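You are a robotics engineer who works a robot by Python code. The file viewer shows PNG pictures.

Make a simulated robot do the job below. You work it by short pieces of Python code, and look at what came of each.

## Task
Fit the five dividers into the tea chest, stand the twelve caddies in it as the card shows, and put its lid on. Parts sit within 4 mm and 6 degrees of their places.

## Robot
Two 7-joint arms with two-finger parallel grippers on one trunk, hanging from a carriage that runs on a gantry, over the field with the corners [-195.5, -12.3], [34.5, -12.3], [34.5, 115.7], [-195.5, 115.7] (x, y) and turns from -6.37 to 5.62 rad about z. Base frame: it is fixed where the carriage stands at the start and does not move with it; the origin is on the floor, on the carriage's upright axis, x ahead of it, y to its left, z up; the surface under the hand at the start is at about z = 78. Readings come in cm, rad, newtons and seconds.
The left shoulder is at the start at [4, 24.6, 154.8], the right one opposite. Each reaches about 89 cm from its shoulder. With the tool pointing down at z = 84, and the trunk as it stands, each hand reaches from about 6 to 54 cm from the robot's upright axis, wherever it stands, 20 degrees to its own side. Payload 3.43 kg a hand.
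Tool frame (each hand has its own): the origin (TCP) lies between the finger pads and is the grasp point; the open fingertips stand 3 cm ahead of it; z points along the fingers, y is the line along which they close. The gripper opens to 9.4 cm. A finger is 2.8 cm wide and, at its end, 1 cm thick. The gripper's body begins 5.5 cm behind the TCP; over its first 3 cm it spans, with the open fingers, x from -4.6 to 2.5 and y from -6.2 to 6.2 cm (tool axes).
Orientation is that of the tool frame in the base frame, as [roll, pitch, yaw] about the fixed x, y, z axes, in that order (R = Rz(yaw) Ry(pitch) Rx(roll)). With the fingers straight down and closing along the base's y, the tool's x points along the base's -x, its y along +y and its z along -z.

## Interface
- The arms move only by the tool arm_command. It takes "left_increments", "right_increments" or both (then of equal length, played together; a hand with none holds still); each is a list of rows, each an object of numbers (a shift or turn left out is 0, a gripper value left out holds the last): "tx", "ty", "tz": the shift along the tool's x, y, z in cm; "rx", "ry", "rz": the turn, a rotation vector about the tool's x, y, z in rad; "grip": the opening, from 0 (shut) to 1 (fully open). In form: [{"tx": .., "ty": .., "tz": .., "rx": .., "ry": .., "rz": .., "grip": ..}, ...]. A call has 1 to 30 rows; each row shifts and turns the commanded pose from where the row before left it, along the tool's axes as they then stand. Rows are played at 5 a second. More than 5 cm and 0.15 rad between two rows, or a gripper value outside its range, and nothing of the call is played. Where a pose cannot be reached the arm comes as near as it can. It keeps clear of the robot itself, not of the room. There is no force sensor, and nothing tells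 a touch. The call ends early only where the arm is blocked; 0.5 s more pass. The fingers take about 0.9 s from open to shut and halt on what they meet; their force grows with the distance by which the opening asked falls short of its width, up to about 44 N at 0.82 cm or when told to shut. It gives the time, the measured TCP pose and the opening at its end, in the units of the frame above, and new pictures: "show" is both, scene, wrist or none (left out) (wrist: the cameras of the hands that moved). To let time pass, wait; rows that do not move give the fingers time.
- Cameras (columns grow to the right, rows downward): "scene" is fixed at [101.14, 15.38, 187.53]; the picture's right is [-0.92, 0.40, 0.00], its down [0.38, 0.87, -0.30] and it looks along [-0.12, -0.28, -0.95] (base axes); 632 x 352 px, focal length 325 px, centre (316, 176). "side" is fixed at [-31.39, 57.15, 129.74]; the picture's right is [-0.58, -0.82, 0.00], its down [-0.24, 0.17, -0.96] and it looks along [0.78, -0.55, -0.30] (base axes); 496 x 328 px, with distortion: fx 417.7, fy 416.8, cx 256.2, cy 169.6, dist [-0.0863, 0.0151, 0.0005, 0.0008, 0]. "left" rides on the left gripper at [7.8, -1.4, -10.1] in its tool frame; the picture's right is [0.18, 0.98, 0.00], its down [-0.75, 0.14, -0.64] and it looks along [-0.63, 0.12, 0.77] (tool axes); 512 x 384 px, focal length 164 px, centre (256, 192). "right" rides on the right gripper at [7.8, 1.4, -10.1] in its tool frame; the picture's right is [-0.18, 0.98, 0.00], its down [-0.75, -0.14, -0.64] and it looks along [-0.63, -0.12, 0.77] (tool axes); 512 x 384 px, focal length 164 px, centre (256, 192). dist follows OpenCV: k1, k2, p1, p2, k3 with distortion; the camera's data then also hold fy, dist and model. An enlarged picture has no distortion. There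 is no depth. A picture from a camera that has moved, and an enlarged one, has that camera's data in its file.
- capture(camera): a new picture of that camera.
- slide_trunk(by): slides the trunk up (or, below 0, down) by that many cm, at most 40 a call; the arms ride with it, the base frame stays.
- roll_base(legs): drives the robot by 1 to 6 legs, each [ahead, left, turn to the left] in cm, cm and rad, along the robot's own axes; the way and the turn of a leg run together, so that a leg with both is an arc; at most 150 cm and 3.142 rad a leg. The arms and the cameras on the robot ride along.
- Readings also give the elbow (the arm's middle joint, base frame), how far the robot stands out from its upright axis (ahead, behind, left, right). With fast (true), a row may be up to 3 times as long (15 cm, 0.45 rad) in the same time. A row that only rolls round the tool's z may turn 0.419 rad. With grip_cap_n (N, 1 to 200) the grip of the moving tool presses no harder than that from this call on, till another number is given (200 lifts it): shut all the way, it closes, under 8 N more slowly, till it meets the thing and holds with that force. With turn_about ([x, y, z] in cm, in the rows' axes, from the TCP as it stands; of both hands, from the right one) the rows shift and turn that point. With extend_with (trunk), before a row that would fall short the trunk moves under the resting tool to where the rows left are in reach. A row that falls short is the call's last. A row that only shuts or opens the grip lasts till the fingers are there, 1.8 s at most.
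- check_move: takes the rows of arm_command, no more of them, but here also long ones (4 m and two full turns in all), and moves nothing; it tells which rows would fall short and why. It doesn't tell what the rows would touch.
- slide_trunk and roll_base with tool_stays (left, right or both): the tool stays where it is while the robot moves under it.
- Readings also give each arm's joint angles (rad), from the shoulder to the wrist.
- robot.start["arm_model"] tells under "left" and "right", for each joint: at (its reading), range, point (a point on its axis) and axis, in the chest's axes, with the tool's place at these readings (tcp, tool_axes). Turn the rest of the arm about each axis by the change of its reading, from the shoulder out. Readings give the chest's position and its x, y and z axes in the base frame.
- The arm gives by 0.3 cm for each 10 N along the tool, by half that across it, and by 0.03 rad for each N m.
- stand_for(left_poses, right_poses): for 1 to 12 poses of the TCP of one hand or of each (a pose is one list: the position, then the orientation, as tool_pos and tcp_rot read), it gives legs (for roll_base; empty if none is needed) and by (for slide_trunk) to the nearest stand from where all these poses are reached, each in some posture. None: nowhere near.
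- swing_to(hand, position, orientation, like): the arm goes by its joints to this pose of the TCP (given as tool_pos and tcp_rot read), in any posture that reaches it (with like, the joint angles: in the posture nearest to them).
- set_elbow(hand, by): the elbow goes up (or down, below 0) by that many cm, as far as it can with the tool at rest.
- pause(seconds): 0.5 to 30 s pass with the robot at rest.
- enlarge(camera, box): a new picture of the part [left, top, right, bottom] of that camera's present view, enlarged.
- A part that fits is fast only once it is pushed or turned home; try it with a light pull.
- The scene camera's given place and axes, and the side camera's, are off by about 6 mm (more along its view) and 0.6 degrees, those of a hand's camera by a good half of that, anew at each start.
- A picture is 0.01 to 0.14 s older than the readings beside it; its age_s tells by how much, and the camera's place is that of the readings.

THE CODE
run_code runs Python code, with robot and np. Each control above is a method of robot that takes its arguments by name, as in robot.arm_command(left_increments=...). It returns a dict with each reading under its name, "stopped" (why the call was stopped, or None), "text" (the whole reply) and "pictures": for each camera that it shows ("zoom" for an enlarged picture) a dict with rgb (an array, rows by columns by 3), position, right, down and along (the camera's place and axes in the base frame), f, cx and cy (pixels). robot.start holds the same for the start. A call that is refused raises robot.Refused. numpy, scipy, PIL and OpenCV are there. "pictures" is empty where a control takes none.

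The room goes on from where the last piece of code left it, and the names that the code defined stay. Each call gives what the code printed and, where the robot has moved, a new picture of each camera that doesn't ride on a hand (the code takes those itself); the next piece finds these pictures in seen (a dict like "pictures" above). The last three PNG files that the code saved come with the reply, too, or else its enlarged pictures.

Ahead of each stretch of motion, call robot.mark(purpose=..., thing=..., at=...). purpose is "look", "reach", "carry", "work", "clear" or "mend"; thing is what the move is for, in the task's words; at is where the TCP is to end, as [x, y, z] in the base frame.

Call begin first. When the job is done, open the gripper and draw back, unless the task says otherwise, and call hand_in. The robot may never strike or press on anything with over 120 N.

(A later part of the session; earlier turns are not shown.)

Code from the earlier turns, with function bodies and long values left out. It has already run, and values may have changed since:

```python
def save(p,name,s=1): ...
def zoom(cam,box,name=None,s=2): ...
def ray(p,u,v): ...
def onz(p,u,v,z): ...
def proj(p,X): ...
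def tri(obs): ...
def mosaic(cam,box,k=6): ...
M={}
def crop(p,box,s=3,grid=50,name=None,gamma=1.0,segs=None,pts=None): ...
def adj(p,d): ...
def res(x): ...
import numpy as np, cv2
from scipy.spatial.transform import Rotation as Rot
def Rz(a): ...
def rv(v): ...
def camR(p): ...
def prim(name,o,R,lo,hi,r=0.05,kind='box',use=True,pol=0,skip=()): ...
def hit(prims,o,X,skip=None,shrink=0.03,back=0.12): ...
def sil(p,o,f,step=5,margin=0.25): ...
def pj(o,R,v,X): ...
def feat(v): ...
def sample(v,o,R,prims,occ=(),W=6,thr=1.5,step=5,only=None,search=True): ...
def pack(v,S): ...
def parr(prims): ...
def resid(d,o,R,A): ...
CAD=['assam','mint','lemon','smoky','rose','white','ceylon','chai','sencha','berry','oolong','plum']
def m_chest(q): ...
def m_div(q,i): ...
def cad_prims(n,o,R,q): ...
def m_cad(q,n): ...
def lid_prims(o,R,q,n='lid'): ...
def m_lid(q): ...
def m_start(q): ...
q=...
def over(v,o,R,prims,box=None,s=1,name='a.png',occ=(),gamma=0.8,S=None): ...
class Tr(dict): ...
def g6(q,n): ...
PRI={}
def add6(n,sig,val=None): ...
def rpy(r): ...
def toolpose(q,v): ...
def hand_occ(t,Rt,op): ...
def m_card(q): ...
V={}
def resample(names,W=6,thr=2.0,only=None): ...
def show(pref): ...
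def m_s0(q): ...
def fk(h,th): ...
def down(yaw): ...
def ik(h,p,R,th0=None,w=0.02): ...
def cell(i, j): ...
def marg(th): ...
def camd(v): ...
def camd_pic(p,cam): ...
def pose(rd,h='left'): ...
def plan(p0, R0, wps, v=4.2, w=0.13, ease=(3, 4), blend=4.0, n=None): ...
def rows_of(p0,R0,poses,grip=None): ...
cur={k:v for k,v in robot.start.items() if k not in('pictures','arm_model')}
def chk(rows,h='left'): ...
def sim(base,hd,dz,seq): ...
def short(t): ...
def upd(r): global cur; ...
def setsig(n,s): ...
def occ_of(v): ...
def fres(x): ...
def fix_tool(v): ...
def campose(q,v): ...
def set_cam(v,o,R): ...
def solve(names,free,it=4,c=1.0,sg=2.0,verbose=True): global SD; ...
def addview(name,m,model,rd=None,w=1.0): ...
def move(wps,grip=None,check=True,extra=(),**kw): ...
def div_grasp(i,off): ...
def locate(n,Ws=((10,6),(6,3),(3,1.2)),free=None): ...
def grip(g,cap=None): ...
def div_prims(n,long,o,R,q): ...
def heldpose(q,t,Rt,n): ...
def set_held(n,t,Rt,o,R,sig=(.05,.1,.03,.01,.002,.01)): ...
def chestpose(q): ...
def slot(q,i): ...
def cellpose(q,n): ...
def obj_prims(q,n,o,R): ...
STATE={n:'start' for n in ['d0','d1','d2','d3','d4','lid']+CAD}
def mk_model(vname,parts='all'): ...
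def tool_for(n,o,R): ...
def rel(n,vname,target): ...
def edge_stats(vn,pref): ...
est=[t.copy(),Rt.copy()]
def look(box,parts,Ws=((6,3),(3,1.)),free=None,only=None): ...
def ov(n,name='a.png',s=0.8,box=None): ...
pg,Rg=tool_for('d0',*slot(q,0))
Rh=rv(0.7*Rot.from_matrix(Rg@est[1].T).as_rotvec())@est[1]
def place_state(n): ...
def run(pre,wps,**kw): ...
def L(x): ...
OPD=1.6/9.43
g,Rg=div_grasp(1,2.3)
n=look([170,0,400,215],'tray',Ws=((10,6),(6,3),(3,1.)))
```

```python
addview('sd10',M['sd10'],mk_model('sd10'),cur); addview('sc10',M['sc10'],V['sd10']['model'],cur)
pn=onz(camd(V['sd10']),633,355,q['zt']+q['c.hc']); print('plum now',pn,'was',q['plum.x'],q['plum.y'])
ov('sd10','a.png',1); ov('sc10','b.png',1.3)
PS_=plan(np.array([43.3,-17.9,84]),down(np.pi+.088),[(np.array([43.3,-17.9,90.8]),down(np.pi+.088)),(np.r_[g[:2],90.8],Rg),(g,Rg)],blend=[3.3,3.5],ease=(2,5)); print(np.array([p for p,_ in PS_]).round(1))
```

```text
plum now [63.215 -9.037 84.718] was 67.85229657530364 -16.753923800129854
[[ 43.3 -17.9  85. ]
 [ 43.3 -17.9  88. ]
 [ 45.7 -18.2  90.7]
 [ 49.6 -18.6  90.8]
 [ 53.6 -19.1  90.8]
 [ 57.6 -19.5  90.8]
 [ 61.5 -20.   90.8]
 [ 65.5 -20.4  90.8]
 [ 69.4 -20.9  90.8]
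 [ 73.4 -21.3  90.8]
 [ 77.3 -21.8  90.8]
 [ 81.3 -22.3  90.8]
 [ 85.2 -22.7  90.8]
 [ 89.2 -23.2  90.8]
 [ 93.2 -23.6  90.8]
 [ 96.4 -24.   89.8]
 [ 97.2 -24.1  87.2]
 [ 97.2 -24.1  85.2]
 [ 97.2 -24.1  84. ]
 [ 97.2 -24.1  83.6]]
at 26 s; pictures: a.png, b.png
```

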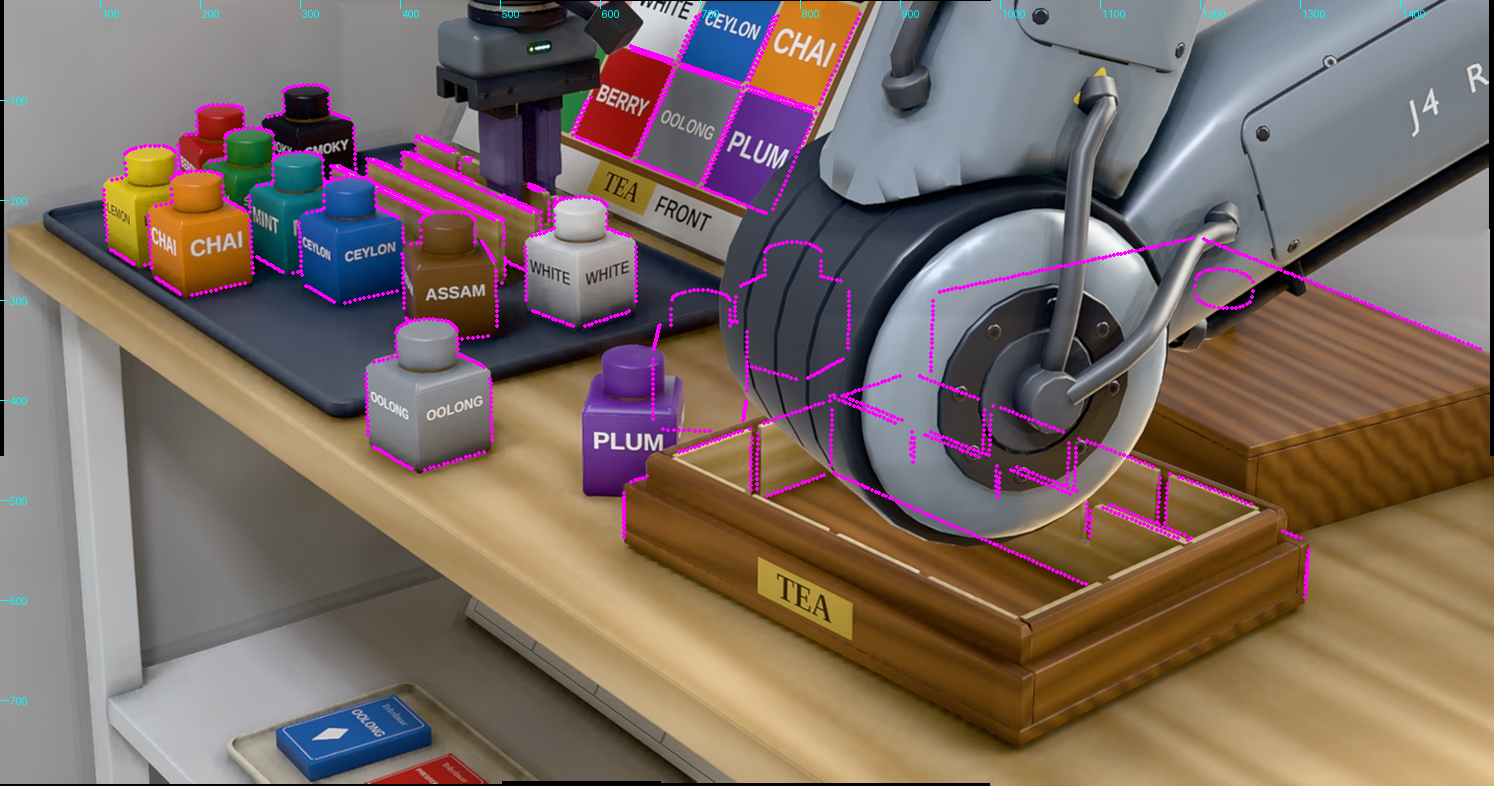

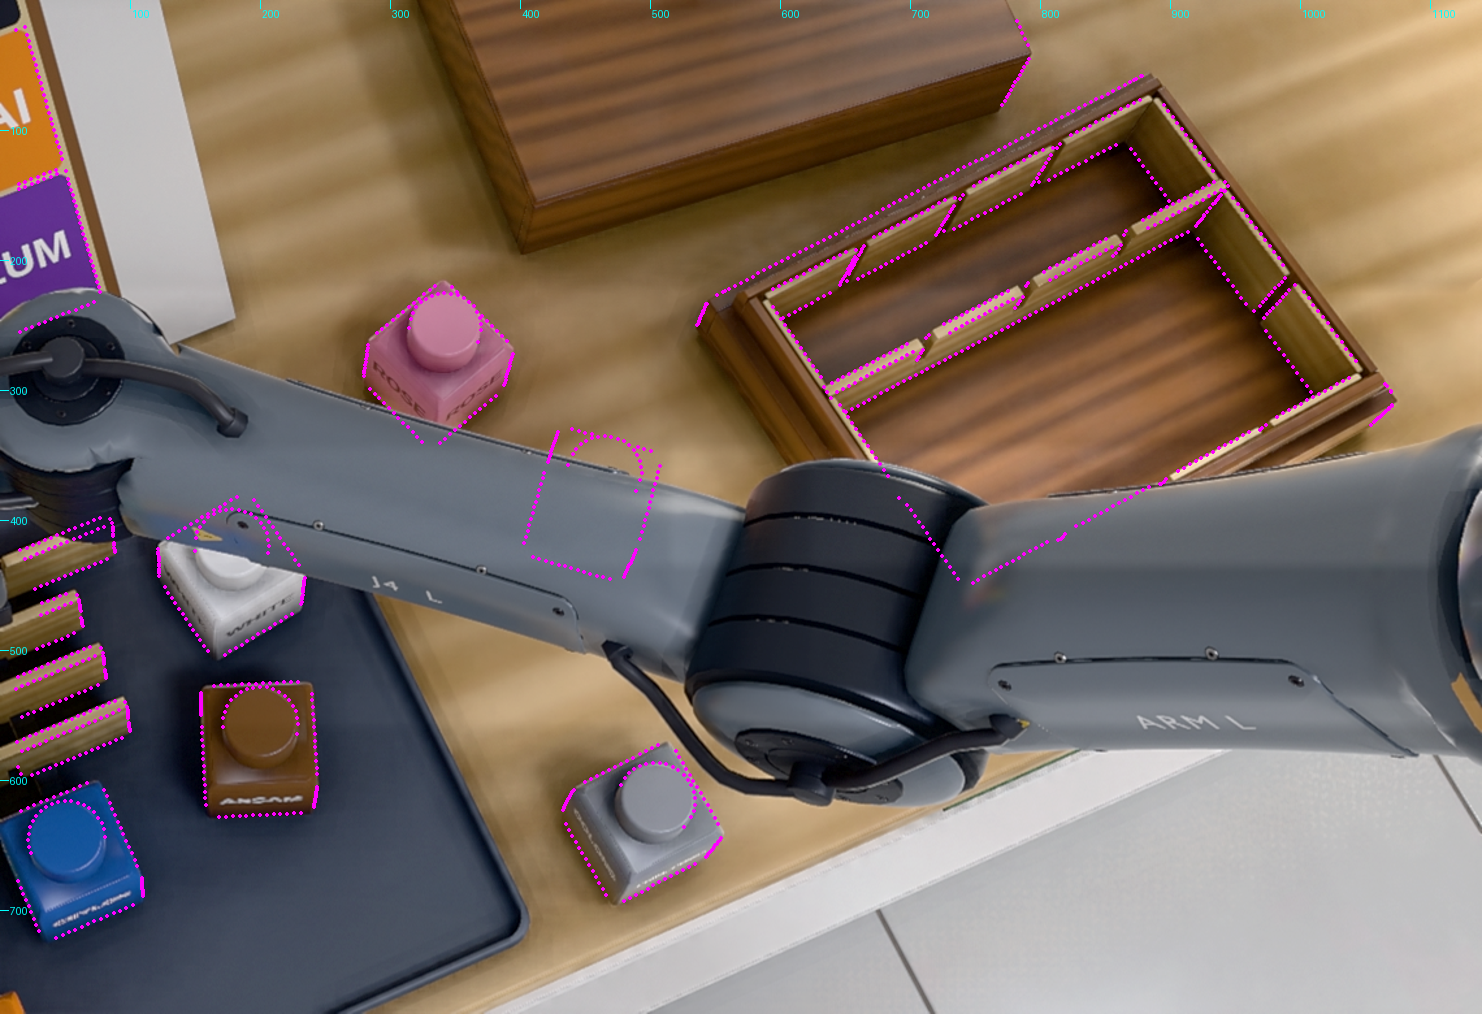

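```python
PLUM0={k:q['plum.'+k] for k in 'xya'}
# freeze the old plum place for the earlier pictures
def _mcad_old(q,n):
    if n=='plum': return cad_prims(n,np.array([q['plum0.x'],q['plum0.y'],q['zt']]),Rz(q['plum0.a']),q)
    return m_cad(q,n)
for k in 'xya': q['plum0.'+k]=PLUM0[k]
def m_s0_old(q):
    P=m_chest(q)+m_lid(q)
    for i in range(5): P+=m_div(q,i)
    for n in CAD: P+=_mcad_old(q,n)
    return P+m_card(q)
for n_ in('sc0','sd0','l0','r0','l1','l2','l3'): V[n_]['model']=m_s0_old
q['plum.x'],q['plum.y']=pn[:2]; q['plum.a']+=0.1
V['sd10']['only']=lambda n:n.startswith('plum')
for W,c in((6,3),(4,2),(3,1)):
    resample(['sd10'],W); solve(['sd10'],lambda k:k.startswith('plum.'),it=3,c=c,verbose=False)
show('plum'); ov('sd10','b.png',4,[540,320,740,520])
cmd=[est[0].copy(),est[1].copy()]
def apply_rows(rows):
    for d in rows:
        cmd[0]=cmd[0]+cmd[1]@np.array([d.get('tx',0),d.get('ty',0),d.get('tz',0)]); cmd[1]=cmd[1]@rv([d.get('rx',0),d.get('ry',0),d.get('rz',0)])
def err(): return np.r_[est[0]-cmd[0],Rot.from_matrix(est[1]@cmd[1].T).as_rotvec()]
ERR={'tray':np.zeros(6)}
def run(pre,wps,**kw):
    PS=plan(est[0],est[1],wps,**{k:v for k,v in kw.items() if k in('v','w','ease','blend','n')}); rows=list(pre)+rows_of(est[0],est[1],PS,kw.get('grip'))+list(kw.get('post',()))
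    assert len(rows)<=30,len(rows)
    if kw.get('check',True):
        tx=robot.check_move(left_increments=rows)['text']
        if 'every row' not in tx: raise RuntimeError(tx)
    if kw.get('dry'): print(np.array([p for p,_ in PS]).round(1)); return
    a=dict(left_increments=rows)
    if kw.get('cap'): a['grip_cap_n']=kw['cap']
    r=upd(robot.arm_command(**a)); est[0],est[1]=PS[-1][0].copy(),PS[-1][1].copy(); apply_rows(rows)
    p,R=pose(cur); print('rows',len(rows),'t',r['t'],'stopped',r['stopped'],'read-target',p-est[0],Rot.from_matrix(R@est[1].T).as_rotvec(),'open',r['left_opening'],'j',r['left_joint angles'],'chest z',r['chest position'][2])
    if r['stopped'] or 'short' in r['text']: print(r['text']); raise RuntimeError('stopped')
    return r
g,Rg=div_grasp(1,2.3); g[2]-=0.1
run([],[(g,Rg)],n=1,check=False,post=[{'grip':0}])
def grasped_div(i,box=[170,0,400,215]):
    d='d%d'%i
    n=look(box,'tray',only=lambda k:not k.startswith(d))
    STATE[d]='held'; set_held(d,est[0],est[1],np.array([q[d+'.x'],q[d+'.y'],q['zt']+q['tt']]),Rz(q[d+'.a']+np.pi)); print('expected',g6(q,'h'+d))
    for j,x in((1,0.006),(3,-0.001),(5,0.0005)): q['h%s.%d'%(d,j)]=x
    V[n]['model']=mk_model(n,'tray'); V[n]['only']=None
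    for W,c in((8,4),(3,1.)):
        resample([n],W); solve([n],lambda k:k.startswith(('v'+n+'.','h'+d+'.')),it=3,c=c,verbose=False)
    show('h'+d); est[0],est[1]=toolpose(q,V[n])
    for j,x,s_ in((1,0.006,.01),(3,-0.001,.002),(5,0.0005,.001)): q['h%s.%d'%(d,j)]=x; PRI['h%s.%d'%(d,j)]=(x,s_)
    return n
n=grasped_div(1); print('err',err()); ov(n)
```

```text
plum.x=63.196(0.062)  plum.y=-9.055(0.047)  plum.a=-0.702(0.011)  plum0.x=67.852(0.000)  plum0.y=-16.754(0.000)  plum0.a=-0.713(0.000)
rows 2 t 26.5 stopped None read-target [ 0.041 -0.004 -0.06 ] [-0.005  0.002  0.002] open 0.38 j [0.41, 0.222, 0.567, 0.99, 0.325, -1.443, 0.476] chest z 138.84
{'l11': (957, 0.26)}
vision-target [-0.002 -0.036 -0.035] [-0.003  0.003  0.004]  vision-reading [-0.06  -0.02  -0.021  0.001  0.001  0.   ]
expected [-2.317  0.04   4.956 -0.003 -0.003  0.004]
hd1.0=-2.317(0.006)  hd1.1=0.013(0.007)  hd1.2=4.933(0.023)  hd1.3=-0.003(0.001)  hd1.4=-0.002(0.002)  hd1.5=0.001(0.001)
err [-0.001 -0.035 -0.034 -0.003  0.003  0.004]
at 27 s; pictures: scene, side, b.png, a.png
```

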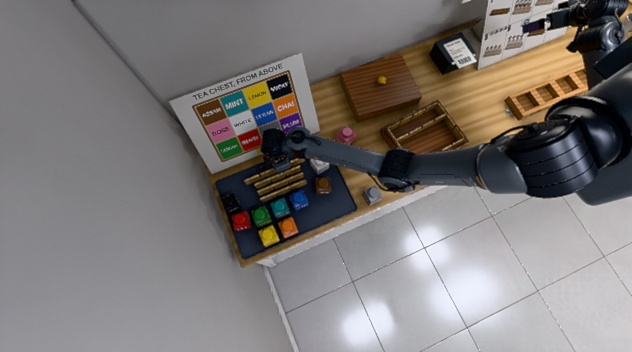

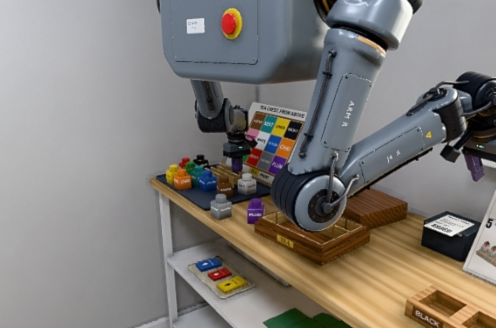

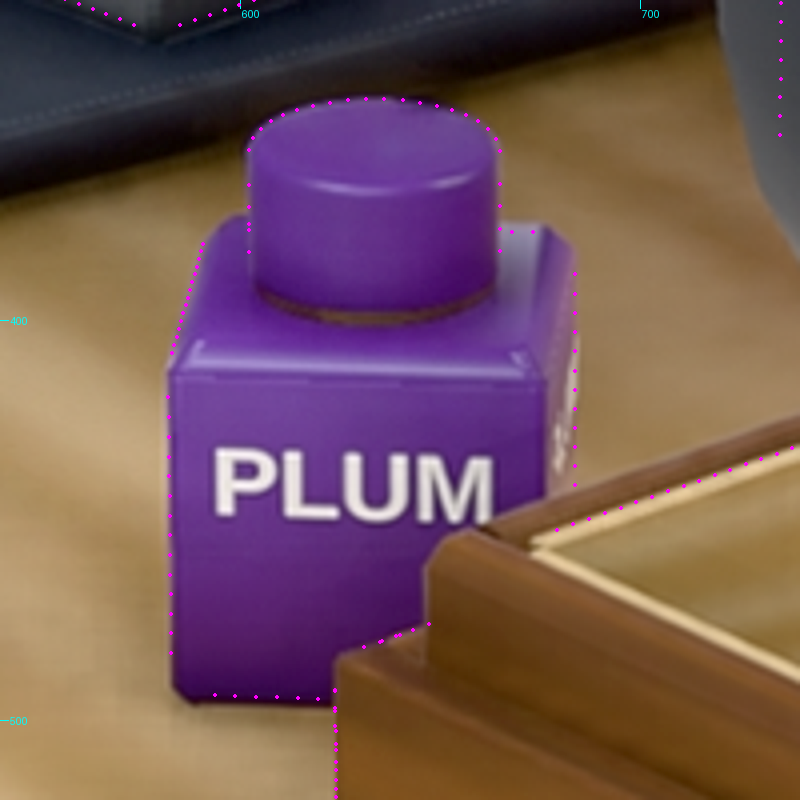

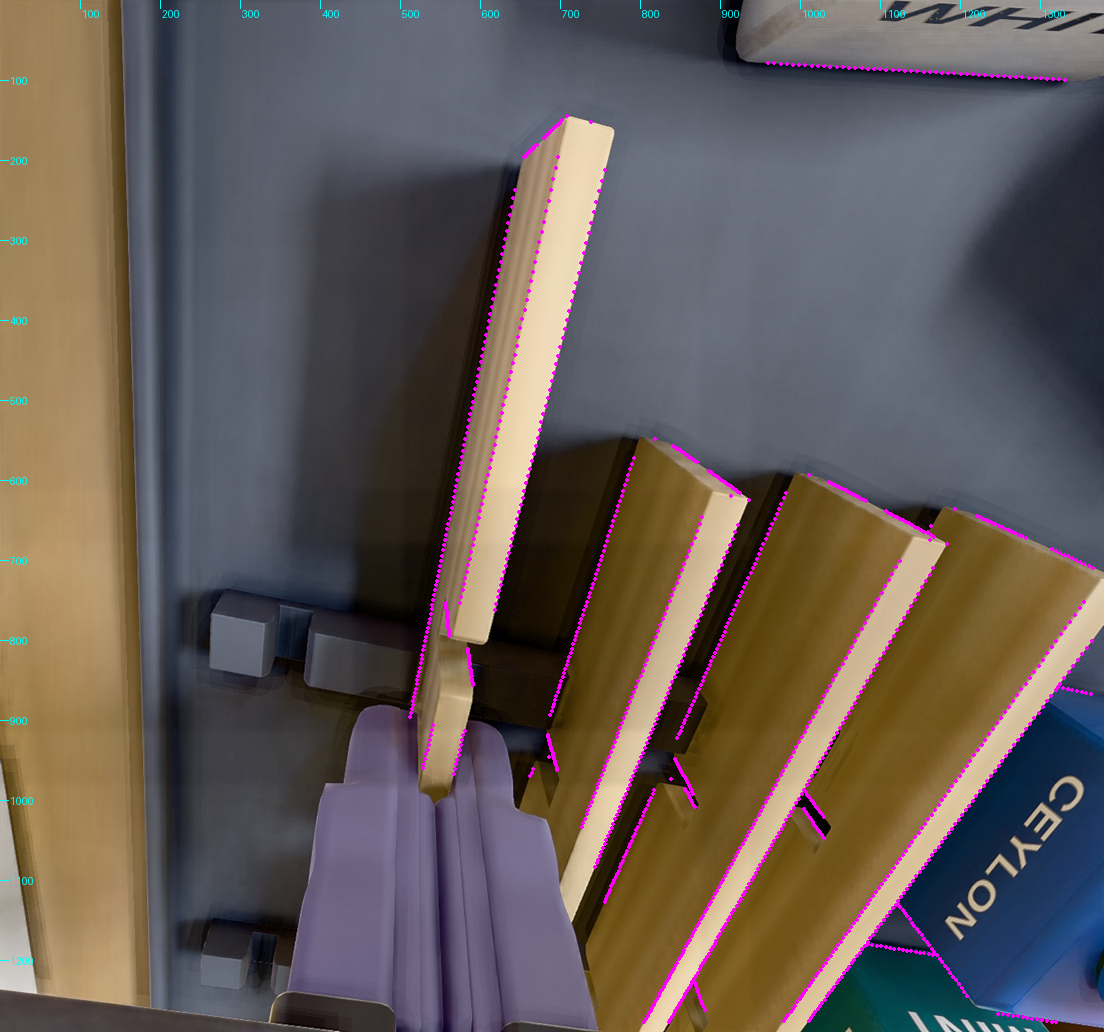

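```python
def to_cmd(p,R,e=np.zeros(6)):
    # target for a long move: the present following error gives way to the one expected there
    d=err()-e; return p+d[:3],rv(d[3:])@R
pg,Rg=tool_for('d1',*slot(q,1)); hv,Rh=to_cmd(pg+[0,0,4.9],Rg); print(hv)
robot.mark(purpose='carry',thing='second long divider',at=L(pg))
run([],[(np.r_[est[0][:2],92.8],est[1]),(np.r_[hv[:2],92.8],Rh),(hv,Rh)],blend=[4,3.0],ease=(3,5))
est[0],est[1]=cmd[0].copy(),cmd[1].copy()
n=look([130,0,420,215],'chest',Ws=((12,8),(6,3),(3,1.)),free=None)
def refit(n,pre):
    resample([n],3); solve([n],lambda k:k.startswith(('v'+n+'.',)+pre),it=3,c=1.0); est[0],est[1]=toolpose(q,V[n])
refit(n,('hd1.','id0.')); show('hd1'); show('id0'); rel('d1',n,slot(q,1)); print('err',err()); ov(n)
```

```text
[ 42.743 -12.356  88.697]
rows 20 t 30.9 stopped None read-target [ 0.107  0.296 -0.087] [ 0.004 -0.003 -0.008] open 0.38 j [-0.094, 0.257, -0.935, 1.977, 0.499, -1.731, 1.948] chest z 138.84
{'l12': (2013, 0.18)}
vision-target [0.109 0.024 0.031] [ 0.003  0.001 -0.002]  vision-reading [-0.021 -0.032  0.015  0.001  0.001  0.001]
{'l12': (2015, 0.12)}
hd1.0=-2.324(0.006)  hd1.1=0.007(0.005)  hd1.2=4.936(0.022)  hd1.3=-0.001(0.001)  hd1.4=-0.002(0.002)  hd1.5=0.001(0.001)
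id0.0=0.023(0.021)  id0.1=0.031(0.009)  id0.2=-0.063(0.041)  id0.3=0.005(0.001)  id0.4=0.000(0.003)  id0.5=-0.001(0.001)
d1 offset in slot frame [-0.169 -0.245  4.789] turn [-0.002 -0.    -0.003]
err [ 0.105  0.035  0.026  0.002  0.    -0.003]
at 31 s; pictures: scene, side, a.png
```

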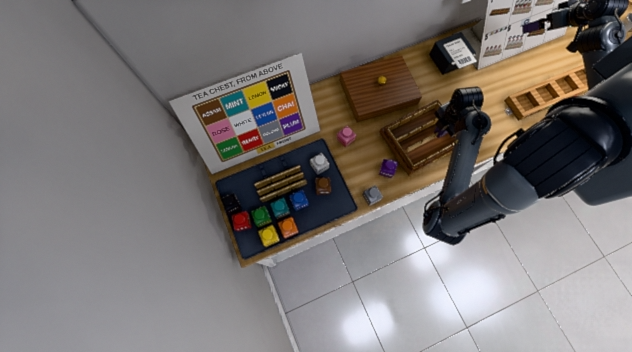

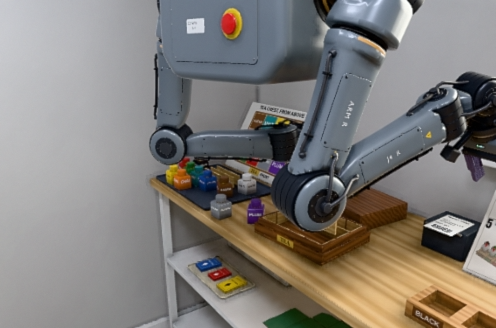

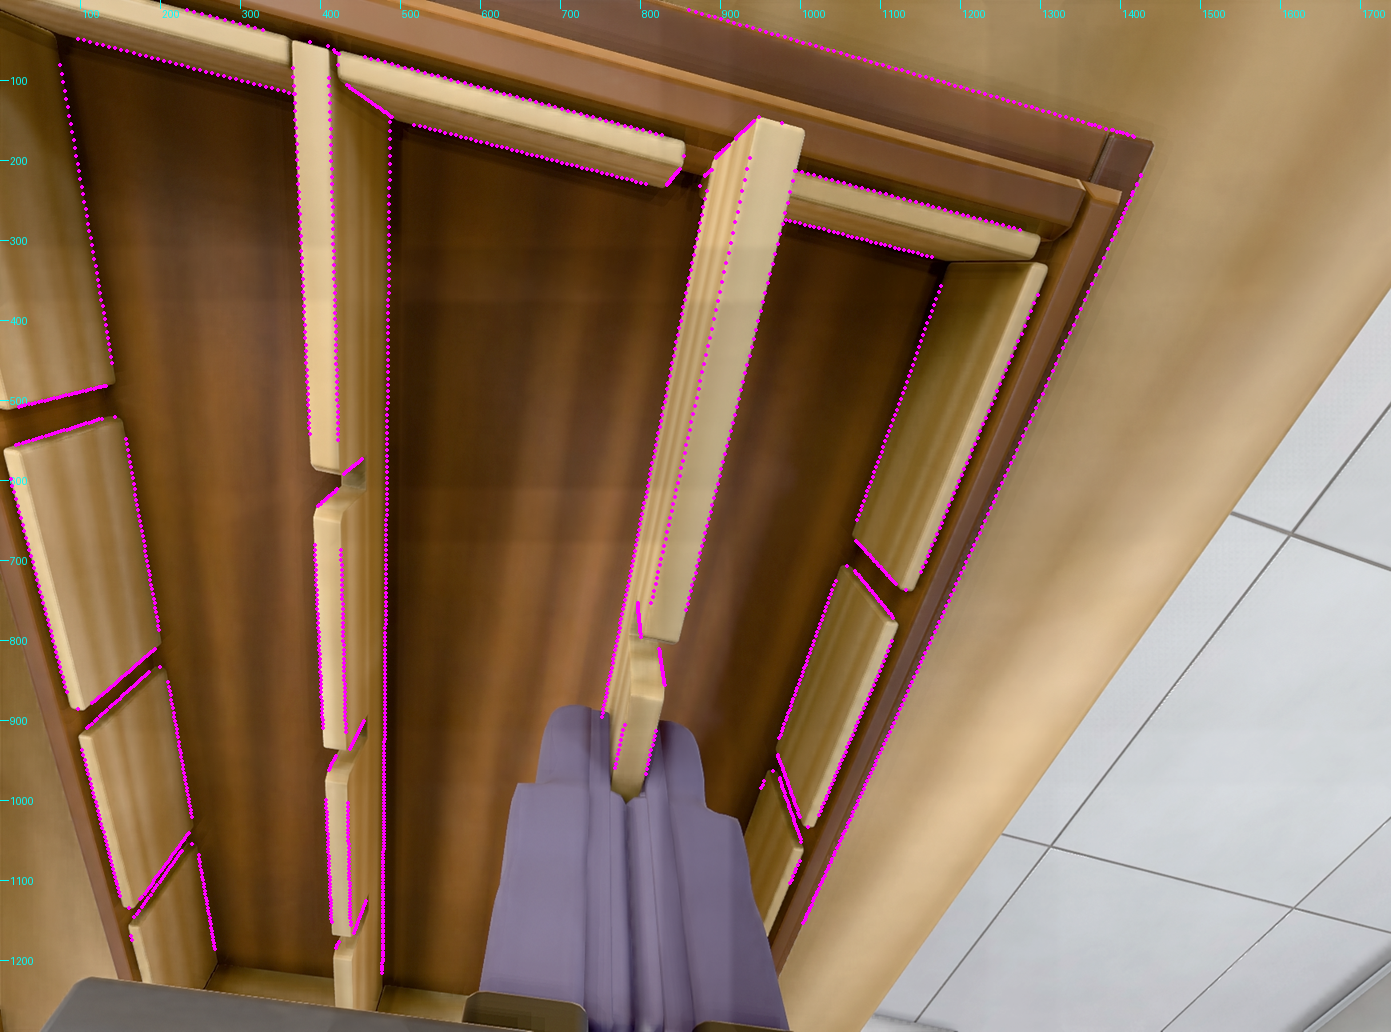

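```python
_run=run
def run(pre,wps,base='est',**kw):
    if base=='cmd':
        keep=[est[0].copy(),est[1].copy()]; est[0],est[1]=cmd[0].copy(),cmd[1].copy()
        if kw.get('dry'):
            try: return _run(pre,wps,**kw)
            finally: est[0],est[1]=keep
    return _run(pre,wps,**kw)
ERR['chest']=err()
pg,Rg=tool_for('d1',*slot(q,1))
run([],[(pg+[0,0,4.65],Rg),(pg+[0,0,4.15],Rg)],v=0.35,ease=(0,1),check=False,blend=0.1)
n=look([150,0,400,205],'chest',free=lambda k:k.startswith('hd1.')); rel('d1',n,slot(q,1)); print('err',err())
```

```text
rows 3 t 31.9 stopped None read-target [-0.027 -0.039 -0.035] [0.004 0.002 0.004] open 0.38 j [-0.096, 0.243, -0.929, 1.951, 0.501, -1.714, 1.943] chest z 138.84
{'l13': (1913, 0.12)}
vision-target [-0.015 -0.09   0.01 ] [0.001 0.    0.006]  vision-reading [-0.031 -0.021  0.049 -0.001 -0.     0.001]
d1 offset in slot frame [0.025 0.067 4.16 ] turn [-0.002 -0.     0.006]
err [ 0.089 -0.054  0.036  0.003  0.001  0.003]
at 32 s; pictures: scene, side, 417_zoom.png, 418_zoom.png, 419_zoom.png
```

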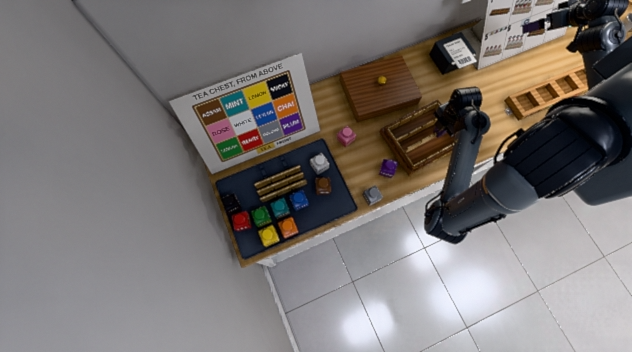

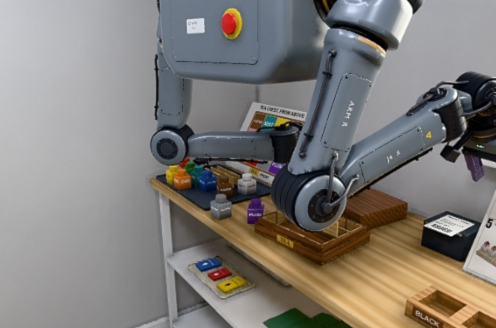

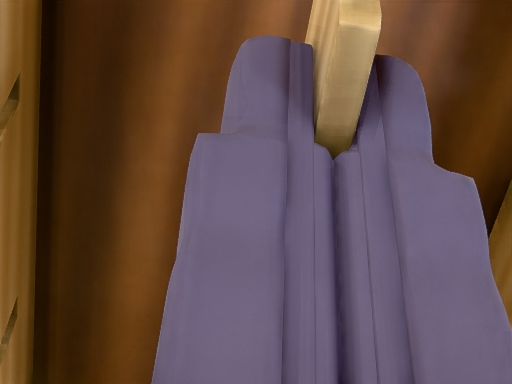

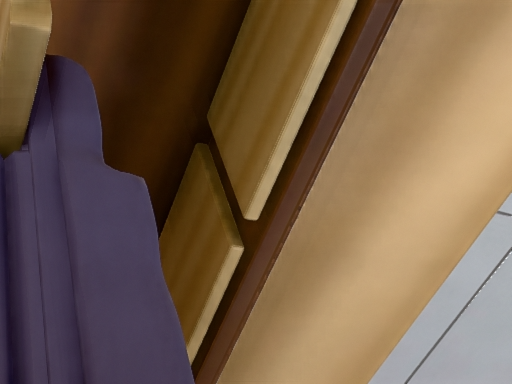

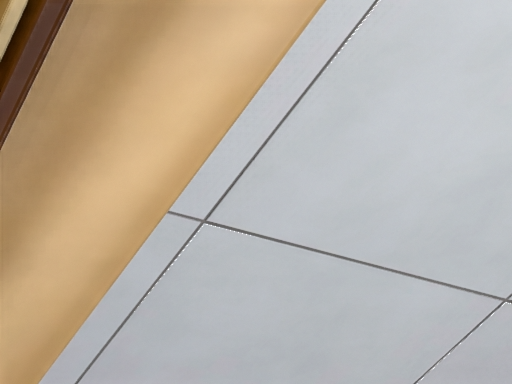

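```python
def ends(n,vname,target):
    d,a=rel(n,vname,target); h=(q['d.Ll'] if int(n[1])<2 else q['d.Ls'])/2
    print('   near end lateral %.3f z %.3f | far end lateral %.3f z %.3f'%(d[1]+a[2]*h,d[2]-a[1]*h,d[1]-a[2]*h,d[2]+a[1]*h),' err',err()); return d,a
pg,Rg=tool_for('d1',*slot(q,1))
run([],[(pg+[0,0,4.05],Rg),(pg+[0,0,3.6],Rg)],v=0.2,ease=(0,0),check=False,blend=0.02)
n=look([150,0,400,205],'chest',free=lambda k:k.startswith('hd1.')); ends('d1',n,slot(q,1)); ov(n,s=0.6)
```

```text
rows 3 t 32.8 stopped None read-target [ 0.043  0.051 -0.045] [ 0.004  0.002 -0.003] open 0.38 j [-0.106, 0.237, -0.92, 1.937, 0.499, -1.698, 1.929] chest z 138.84
{'l14': (1863, 0.11)}
vision-target [-0.01  -0.001 -0.015] [ 0.002  0.001 -0.002]  vision-reading [-0.049 -0.107  0.03  -0.001 -0.001  0.   ]
d1 offset in slot frame [ 0.011 -0.007  3.584] turn [-0.002 -0.    -0.002]
   near end lateral -0.030 z 3.587 | far end lateral 0.016 z 3.581  err [ 0.079 -0.053  0.021  0.006  0.001  0.001]
at 33 s; pictures: scene, side, a.png
```

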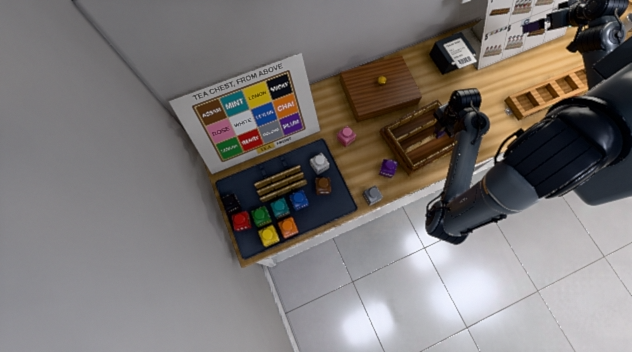

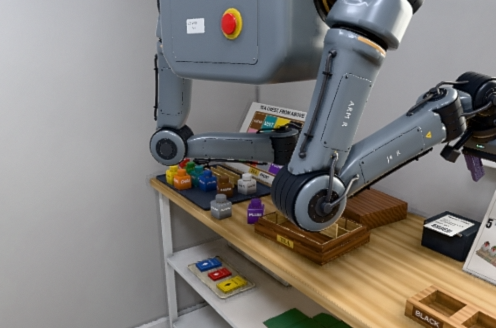

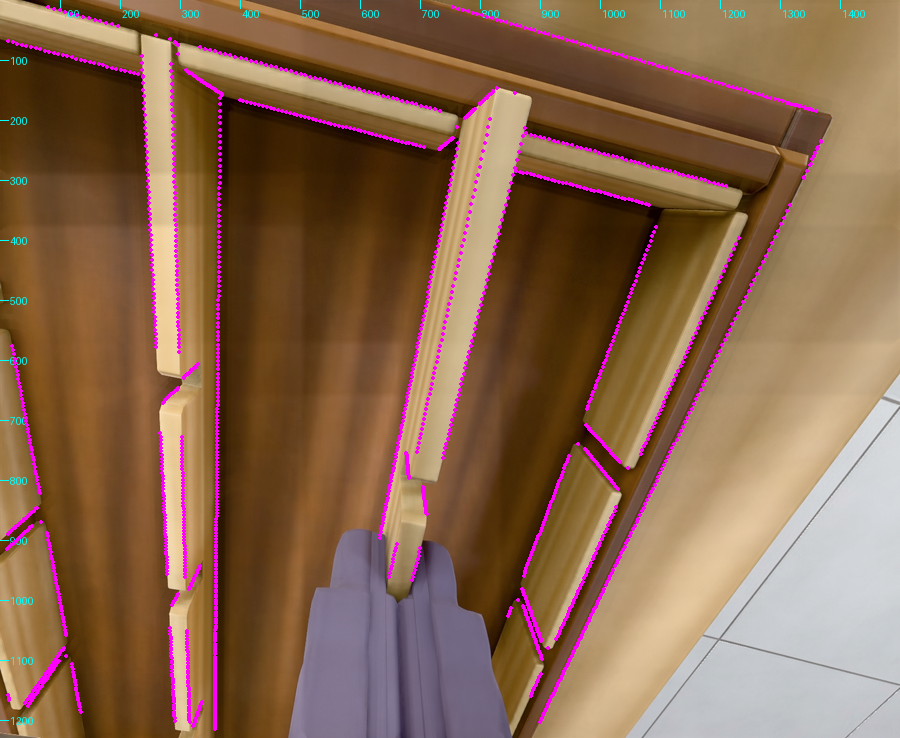

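```python
def home(d,z=-0.16,box=[150,0,400,205]):
    i=int(d[1]); pg,Rg=tool_for(d,*slot(q,i))
    Rh=rv(0.5*Rot.from_matrix(Rg@est[1].T).as_rotvec())@est[1]
    run([],[(pg+[0,0,z],Rh)],v=1.0,ease=(1,2),check=False)
    n=look(box,'chest',free=lambda k:k.startswith('h'+d+'.')); show('h'+d); r_=ends(d,n,slot(q,i)); return n,r_
n,(d_,a_)=home('d1'); ov(n,s=0.6)
```

```text
rows 6 t 34.3 stopped None read-target [0.043 0.021 0.055] [ 0.002  0.002 -0.002] open 0.38 j [-0.154, 0.19, -0.866, 1.831, 0.492, -1.587, 1.871] chest z 138.85
{'l15': (1358, 0.17)}
vision-target [ 0.017 -0.02   0.045] [ 0.001  0.    -0.001]  vision-reading [-0.046 -0.062 -0.022 -0.    -0.001 -0.   ]
hd1.0=-2.323(0.009)  hd1.1=0.007(0.005)  hd1.2=4.937(0.023)  hd1.3=-0.002(0.001)  hd1.4=-0.002(0.002)  hd1.5=0.001(0.001)
d1 offset in slot frame [-0.013  0.014 -0.116] turn [-0.003 -0.    -0.003]
   near end lateral -0.015 z -0.114 | far end lateral 0.043 z -0.119  err [ 0.091 -0.052  0.067  0.007  0.002  0.   ]
at 34 s; pictures: scene, side, a.png
```

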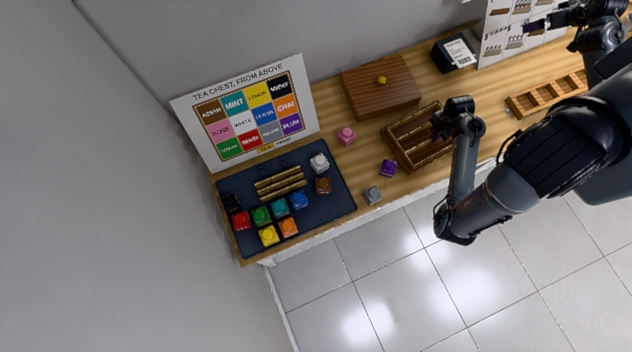

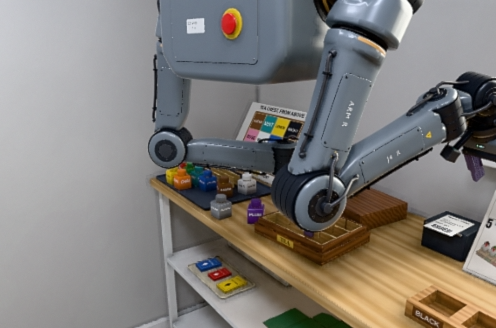

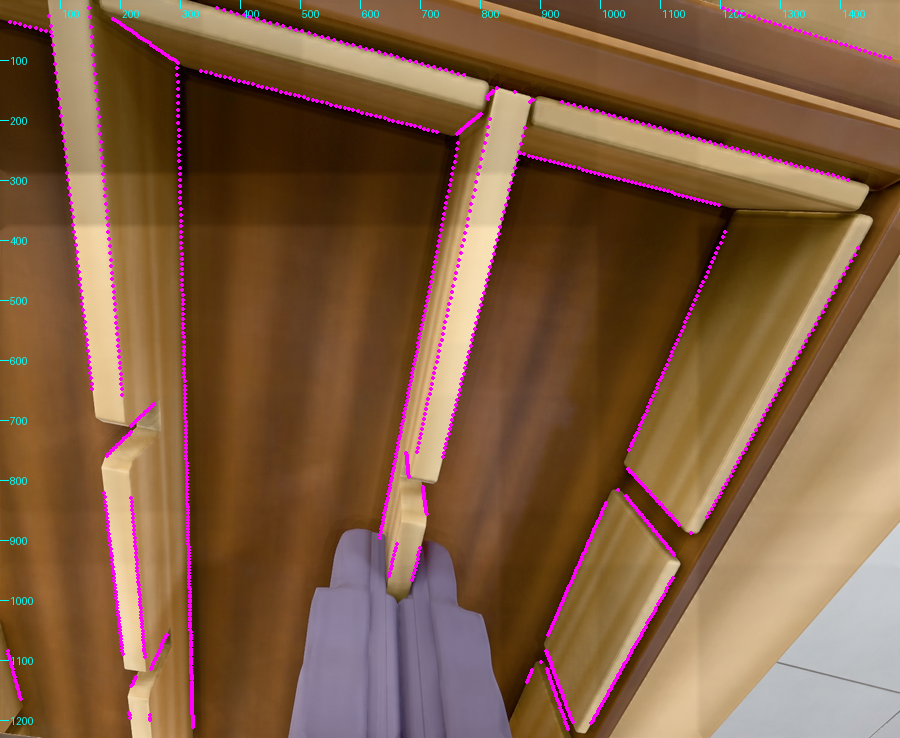

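```python
def release_and_reach_div(prev,i,pname,name,dd):
    g,Rg=div_grasp(i,0.0); g[2]-=0.1
    robot.mark(purpose='clear',thing=pname,at=L(est[0]))
    grip(OPD); place_state(prev)
    for j in(0,1,2): q['i%s.%d'%(prev,j)]=float(dd[j])
    robot.mark(purpose='reach',thing=name,at=L(g))
    tg=g-ERR['tray'][:3]; Rt_=rv(-ERR['tray'][3:])@Rg
    wps=[(np.r_[cmd[0][:2],90.8],cmd[1])]
    if abs(Rot.from_matrix(cmd[1]@Rg.T).as_rotvec()[2])>0.5: wps.append((np.r_[cmd[0][:2]+(tg[:2]-cmd[0][:2])*0.8,90.8],Rt_))
    wps+=[(np.r_[tg[:2],90.8],Rt_),(tg,Rt_)]
    run([],wps,base='cmd',blend=3.4,ease=(2,5),w=0.145)
    n=look([170,0,400,215],'tray',Ws=((14,10),(10,6),(6,3),(3,1.))); print('from grasp',est[0]-g,'err',err()); ERR['tray']=err(); ov(n,s=0.6); return n
n=release_and_reach_div('d1',2,'second long divider','first short divider',d_)
```

```text
t 35.0 open 1.58 None
rows 21 t 39.7 stopped None read-target [ 0.025 -0.11   0.   ] [ 0.001 -0.    -0.003] open 1.58 j [0.38, 0.251, 0.625, 1.004, 0.267, -1.45, 0.464] chest z 138.84
{'l16': (1276, 0.34)}
vision-target [ 0.01  -0.12  -0.038] [ 0.004 -0.001 -0.002]  vision-reading [-0.025  0.004  0.029  0.004 -0.001  0.   ]
from grasp [ 0.01  -0.12  -0.038] err [ 0.01  -0.12  -0.038  0.004 -0.001 -0.002]
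at 40 s; pictures: scene, side, a.png
```

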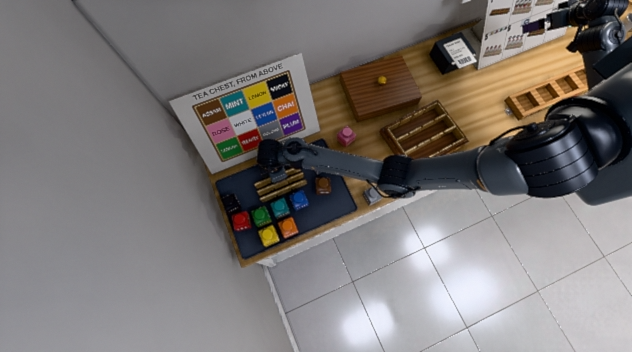

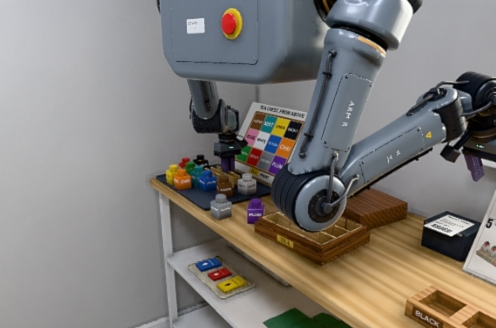

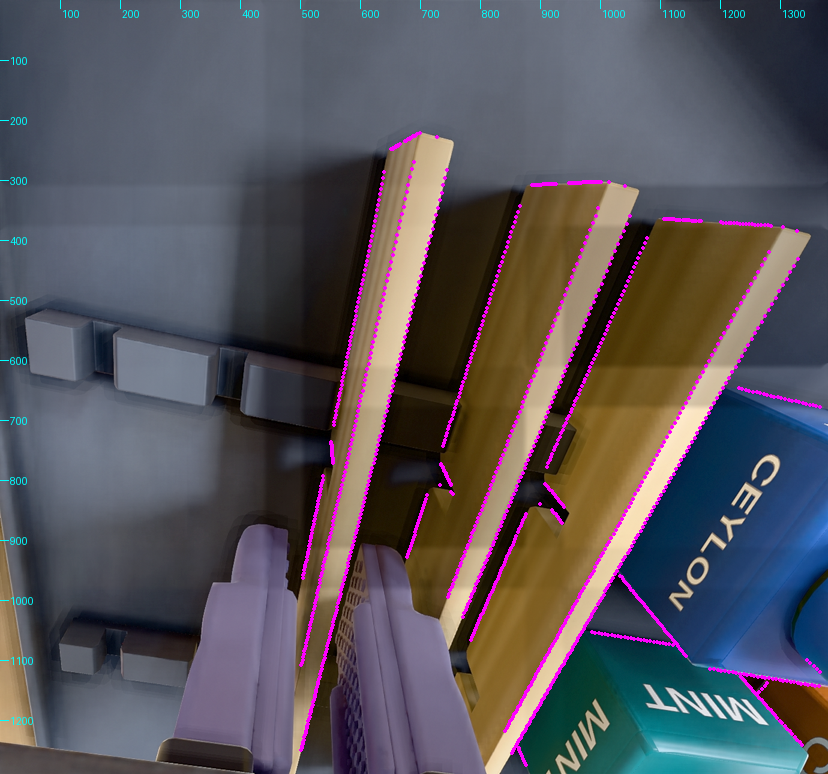

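```python
g,Rg=div_grasp(2,0.0); g[2]-=0.1
run([],[(np.r_[g[:2],est[0][2]],est[1])],n=1,check=False,post=[{'grip':0}])
n=grasped_div(2); print('err',err()); ov(n,s=0.6)
def carry_div(i,dry=False,e=np.zeros(6),zo=4.9):
    d='d%d'%i; pg,Rg=tool_for(d,*slot(q,i)); hv=pg+[0,0,zo]-e[:3]; Rh=rv(-e[3:])@Rg; p0=cmd[0].copy()
    mid=p0[:2]+(hv[:2]-p0[:2])*0.22
    if not dry: robot.mark(purpose='carry',thing=['first','second','third'][i-2]+' short divider',at=L(pg))
    run([],[(np.r_[p0[:2],92.6],cmd[1]),(np.r_[mid,92.6],cmd[1]),(np.r_[hv[:2],92.6],Rh),(hv,Rh)],base='cmd',blend=[4,3,3.0],ease=(3,5),w=0.145,dry=dry)
carry_div(2,dry=True)
```

```text
rows 2 t 40.5 stopped None read-target [0.045 0.04  0.008] [-0.004  0.001 -0.002] open 0.42 j [0.379, 0.251, 0.627, 1.007, 0.267, -1.452, 0.463] chest z 138.84
{'l17': (943, 0.37)}
vision-target [ 0.026  0.02  -0.013] [-0.001 -0.     0.   ]  vision-reading [-0.04   0.044  0.014  0.001 -0.     0.001]
expected [ 0.033 -0.034  4.946  0.003  0.001 -0.001]
hd2.0=0.031(0.005)  hd2.1=0.003(0.005)  hd2.2=4.938(0.025)  hd2.3=0.001(0.001)  hd2.4=0.002(0.002)  hd2.5=-0.001(0.001)
err [ 0.036 -0.101 -0.051  0.003 -0.001 -0.001]
[[ 99.5 -21.2  84.2]
 [ 99.5 -21.2  86.2]
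 [ 99.4 -21.2  89.7]
 [ 96.7 -21.   92.5]
 [ 92.6 -20.6  92.6]
 [ 88.5 -20.2  92.6]
 [ 84.3 -19.7  92.6]
 [ 80.2 -19.3  92.6]
 [ 76.1 -18.9  92.6]
 [ 72.  -18.5  92.6]
 [ 67.8 -18.1  92.6]
 [ 63.7 -17.7  92.6]
 [ 59.6 -17.3  92.6]
 [ 55.4 -16.9  92.6]
 [ 51.3 -16.5  92.6]
 [ 47.2 -16.1  92.6]
 [ 43.5 -15.7  92.6]
 [ 40.6 -15.4  92.2]
 [ 39.8 -15.4  90.4]
 [ 39.8 -15.4  89.1]
 [ 39.8 -15.4  88.7]]
at 41 s; pictures: scene, side, a.png
```

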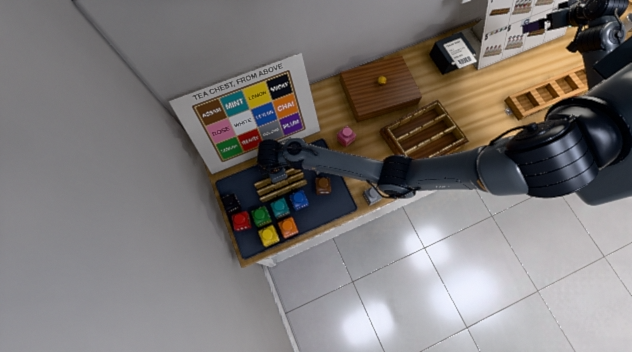

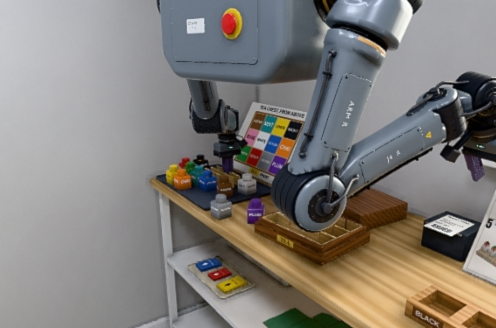

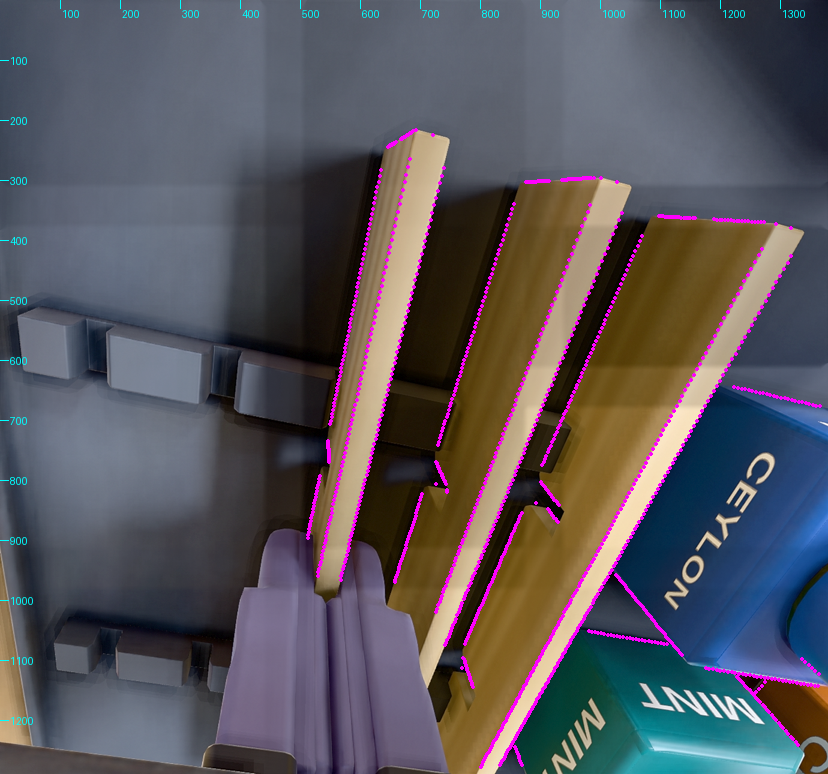

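```python
carry_div(2,e=np.array([.08,-.03,.03,.004,.001,0.]))
n=look([20,0,490,235],'chest',Ws=((20,14),(12,8),(6,3),(3,1.)))
refit(n,('hd2.','id0.','id1.')); show('hd2'); show('id0'); show('id1'); ends('d2',n,slot(q,2)); ov(n,s=0.65)
```

```text
rows 21 t 45.2 stopped None read-target [ 0.019 -0.012 -0.042] [ 0.006  0.002 -0.003] open 0.42 j [-0.103, 0.096, -0.77, 1.876, -0.012, -1.733, 0.698] chest z 138.84
{'l18': (2739, 0.32)}
vision-target [ 0.057 -0.049  0.023] [ 0.005  0.004 -0.   ]  vision-reading [-0.017 -0.018  0.051  0.001  0.003  0.002]
{'l18': (2740, 0.14)}
hd2.0=0.023(0.005)  hd2.1=0.007(0.004)  hd2.2=4.950(0.025)  hd2.3=-0.001(0.001)  hd2.4=0.002(0.002)  hd2.5=0.000(0.001)
id0.0=0.027(0.024)  id0.1=0.056(0.021)  id0.2=-0.085(0.041)  id0.3=0.015(0.002)  id0.4=-0.000(0.003)  id0.5=-0.001(0.002)
id1.0=0.029(0.014)  id1.1=0.017(0.007)  id1.2=-0.075(0.030)  id1.3=0.006(0.001)  id1.4=-0.000(0.002)  id1.5=-0.003(0.001)
d2 offset in slot frame [-0.014  0.046  4.865] turn [ 0.001 -0.001 -0.001]
   near end lateral 0.042 z 4.873 | far end lateral 0.050 z 4.857  err [ 0.041 -0.045  0.007  0.005  0.002 -0.001]
at 45 s; pictures: scene, side, a.png
```

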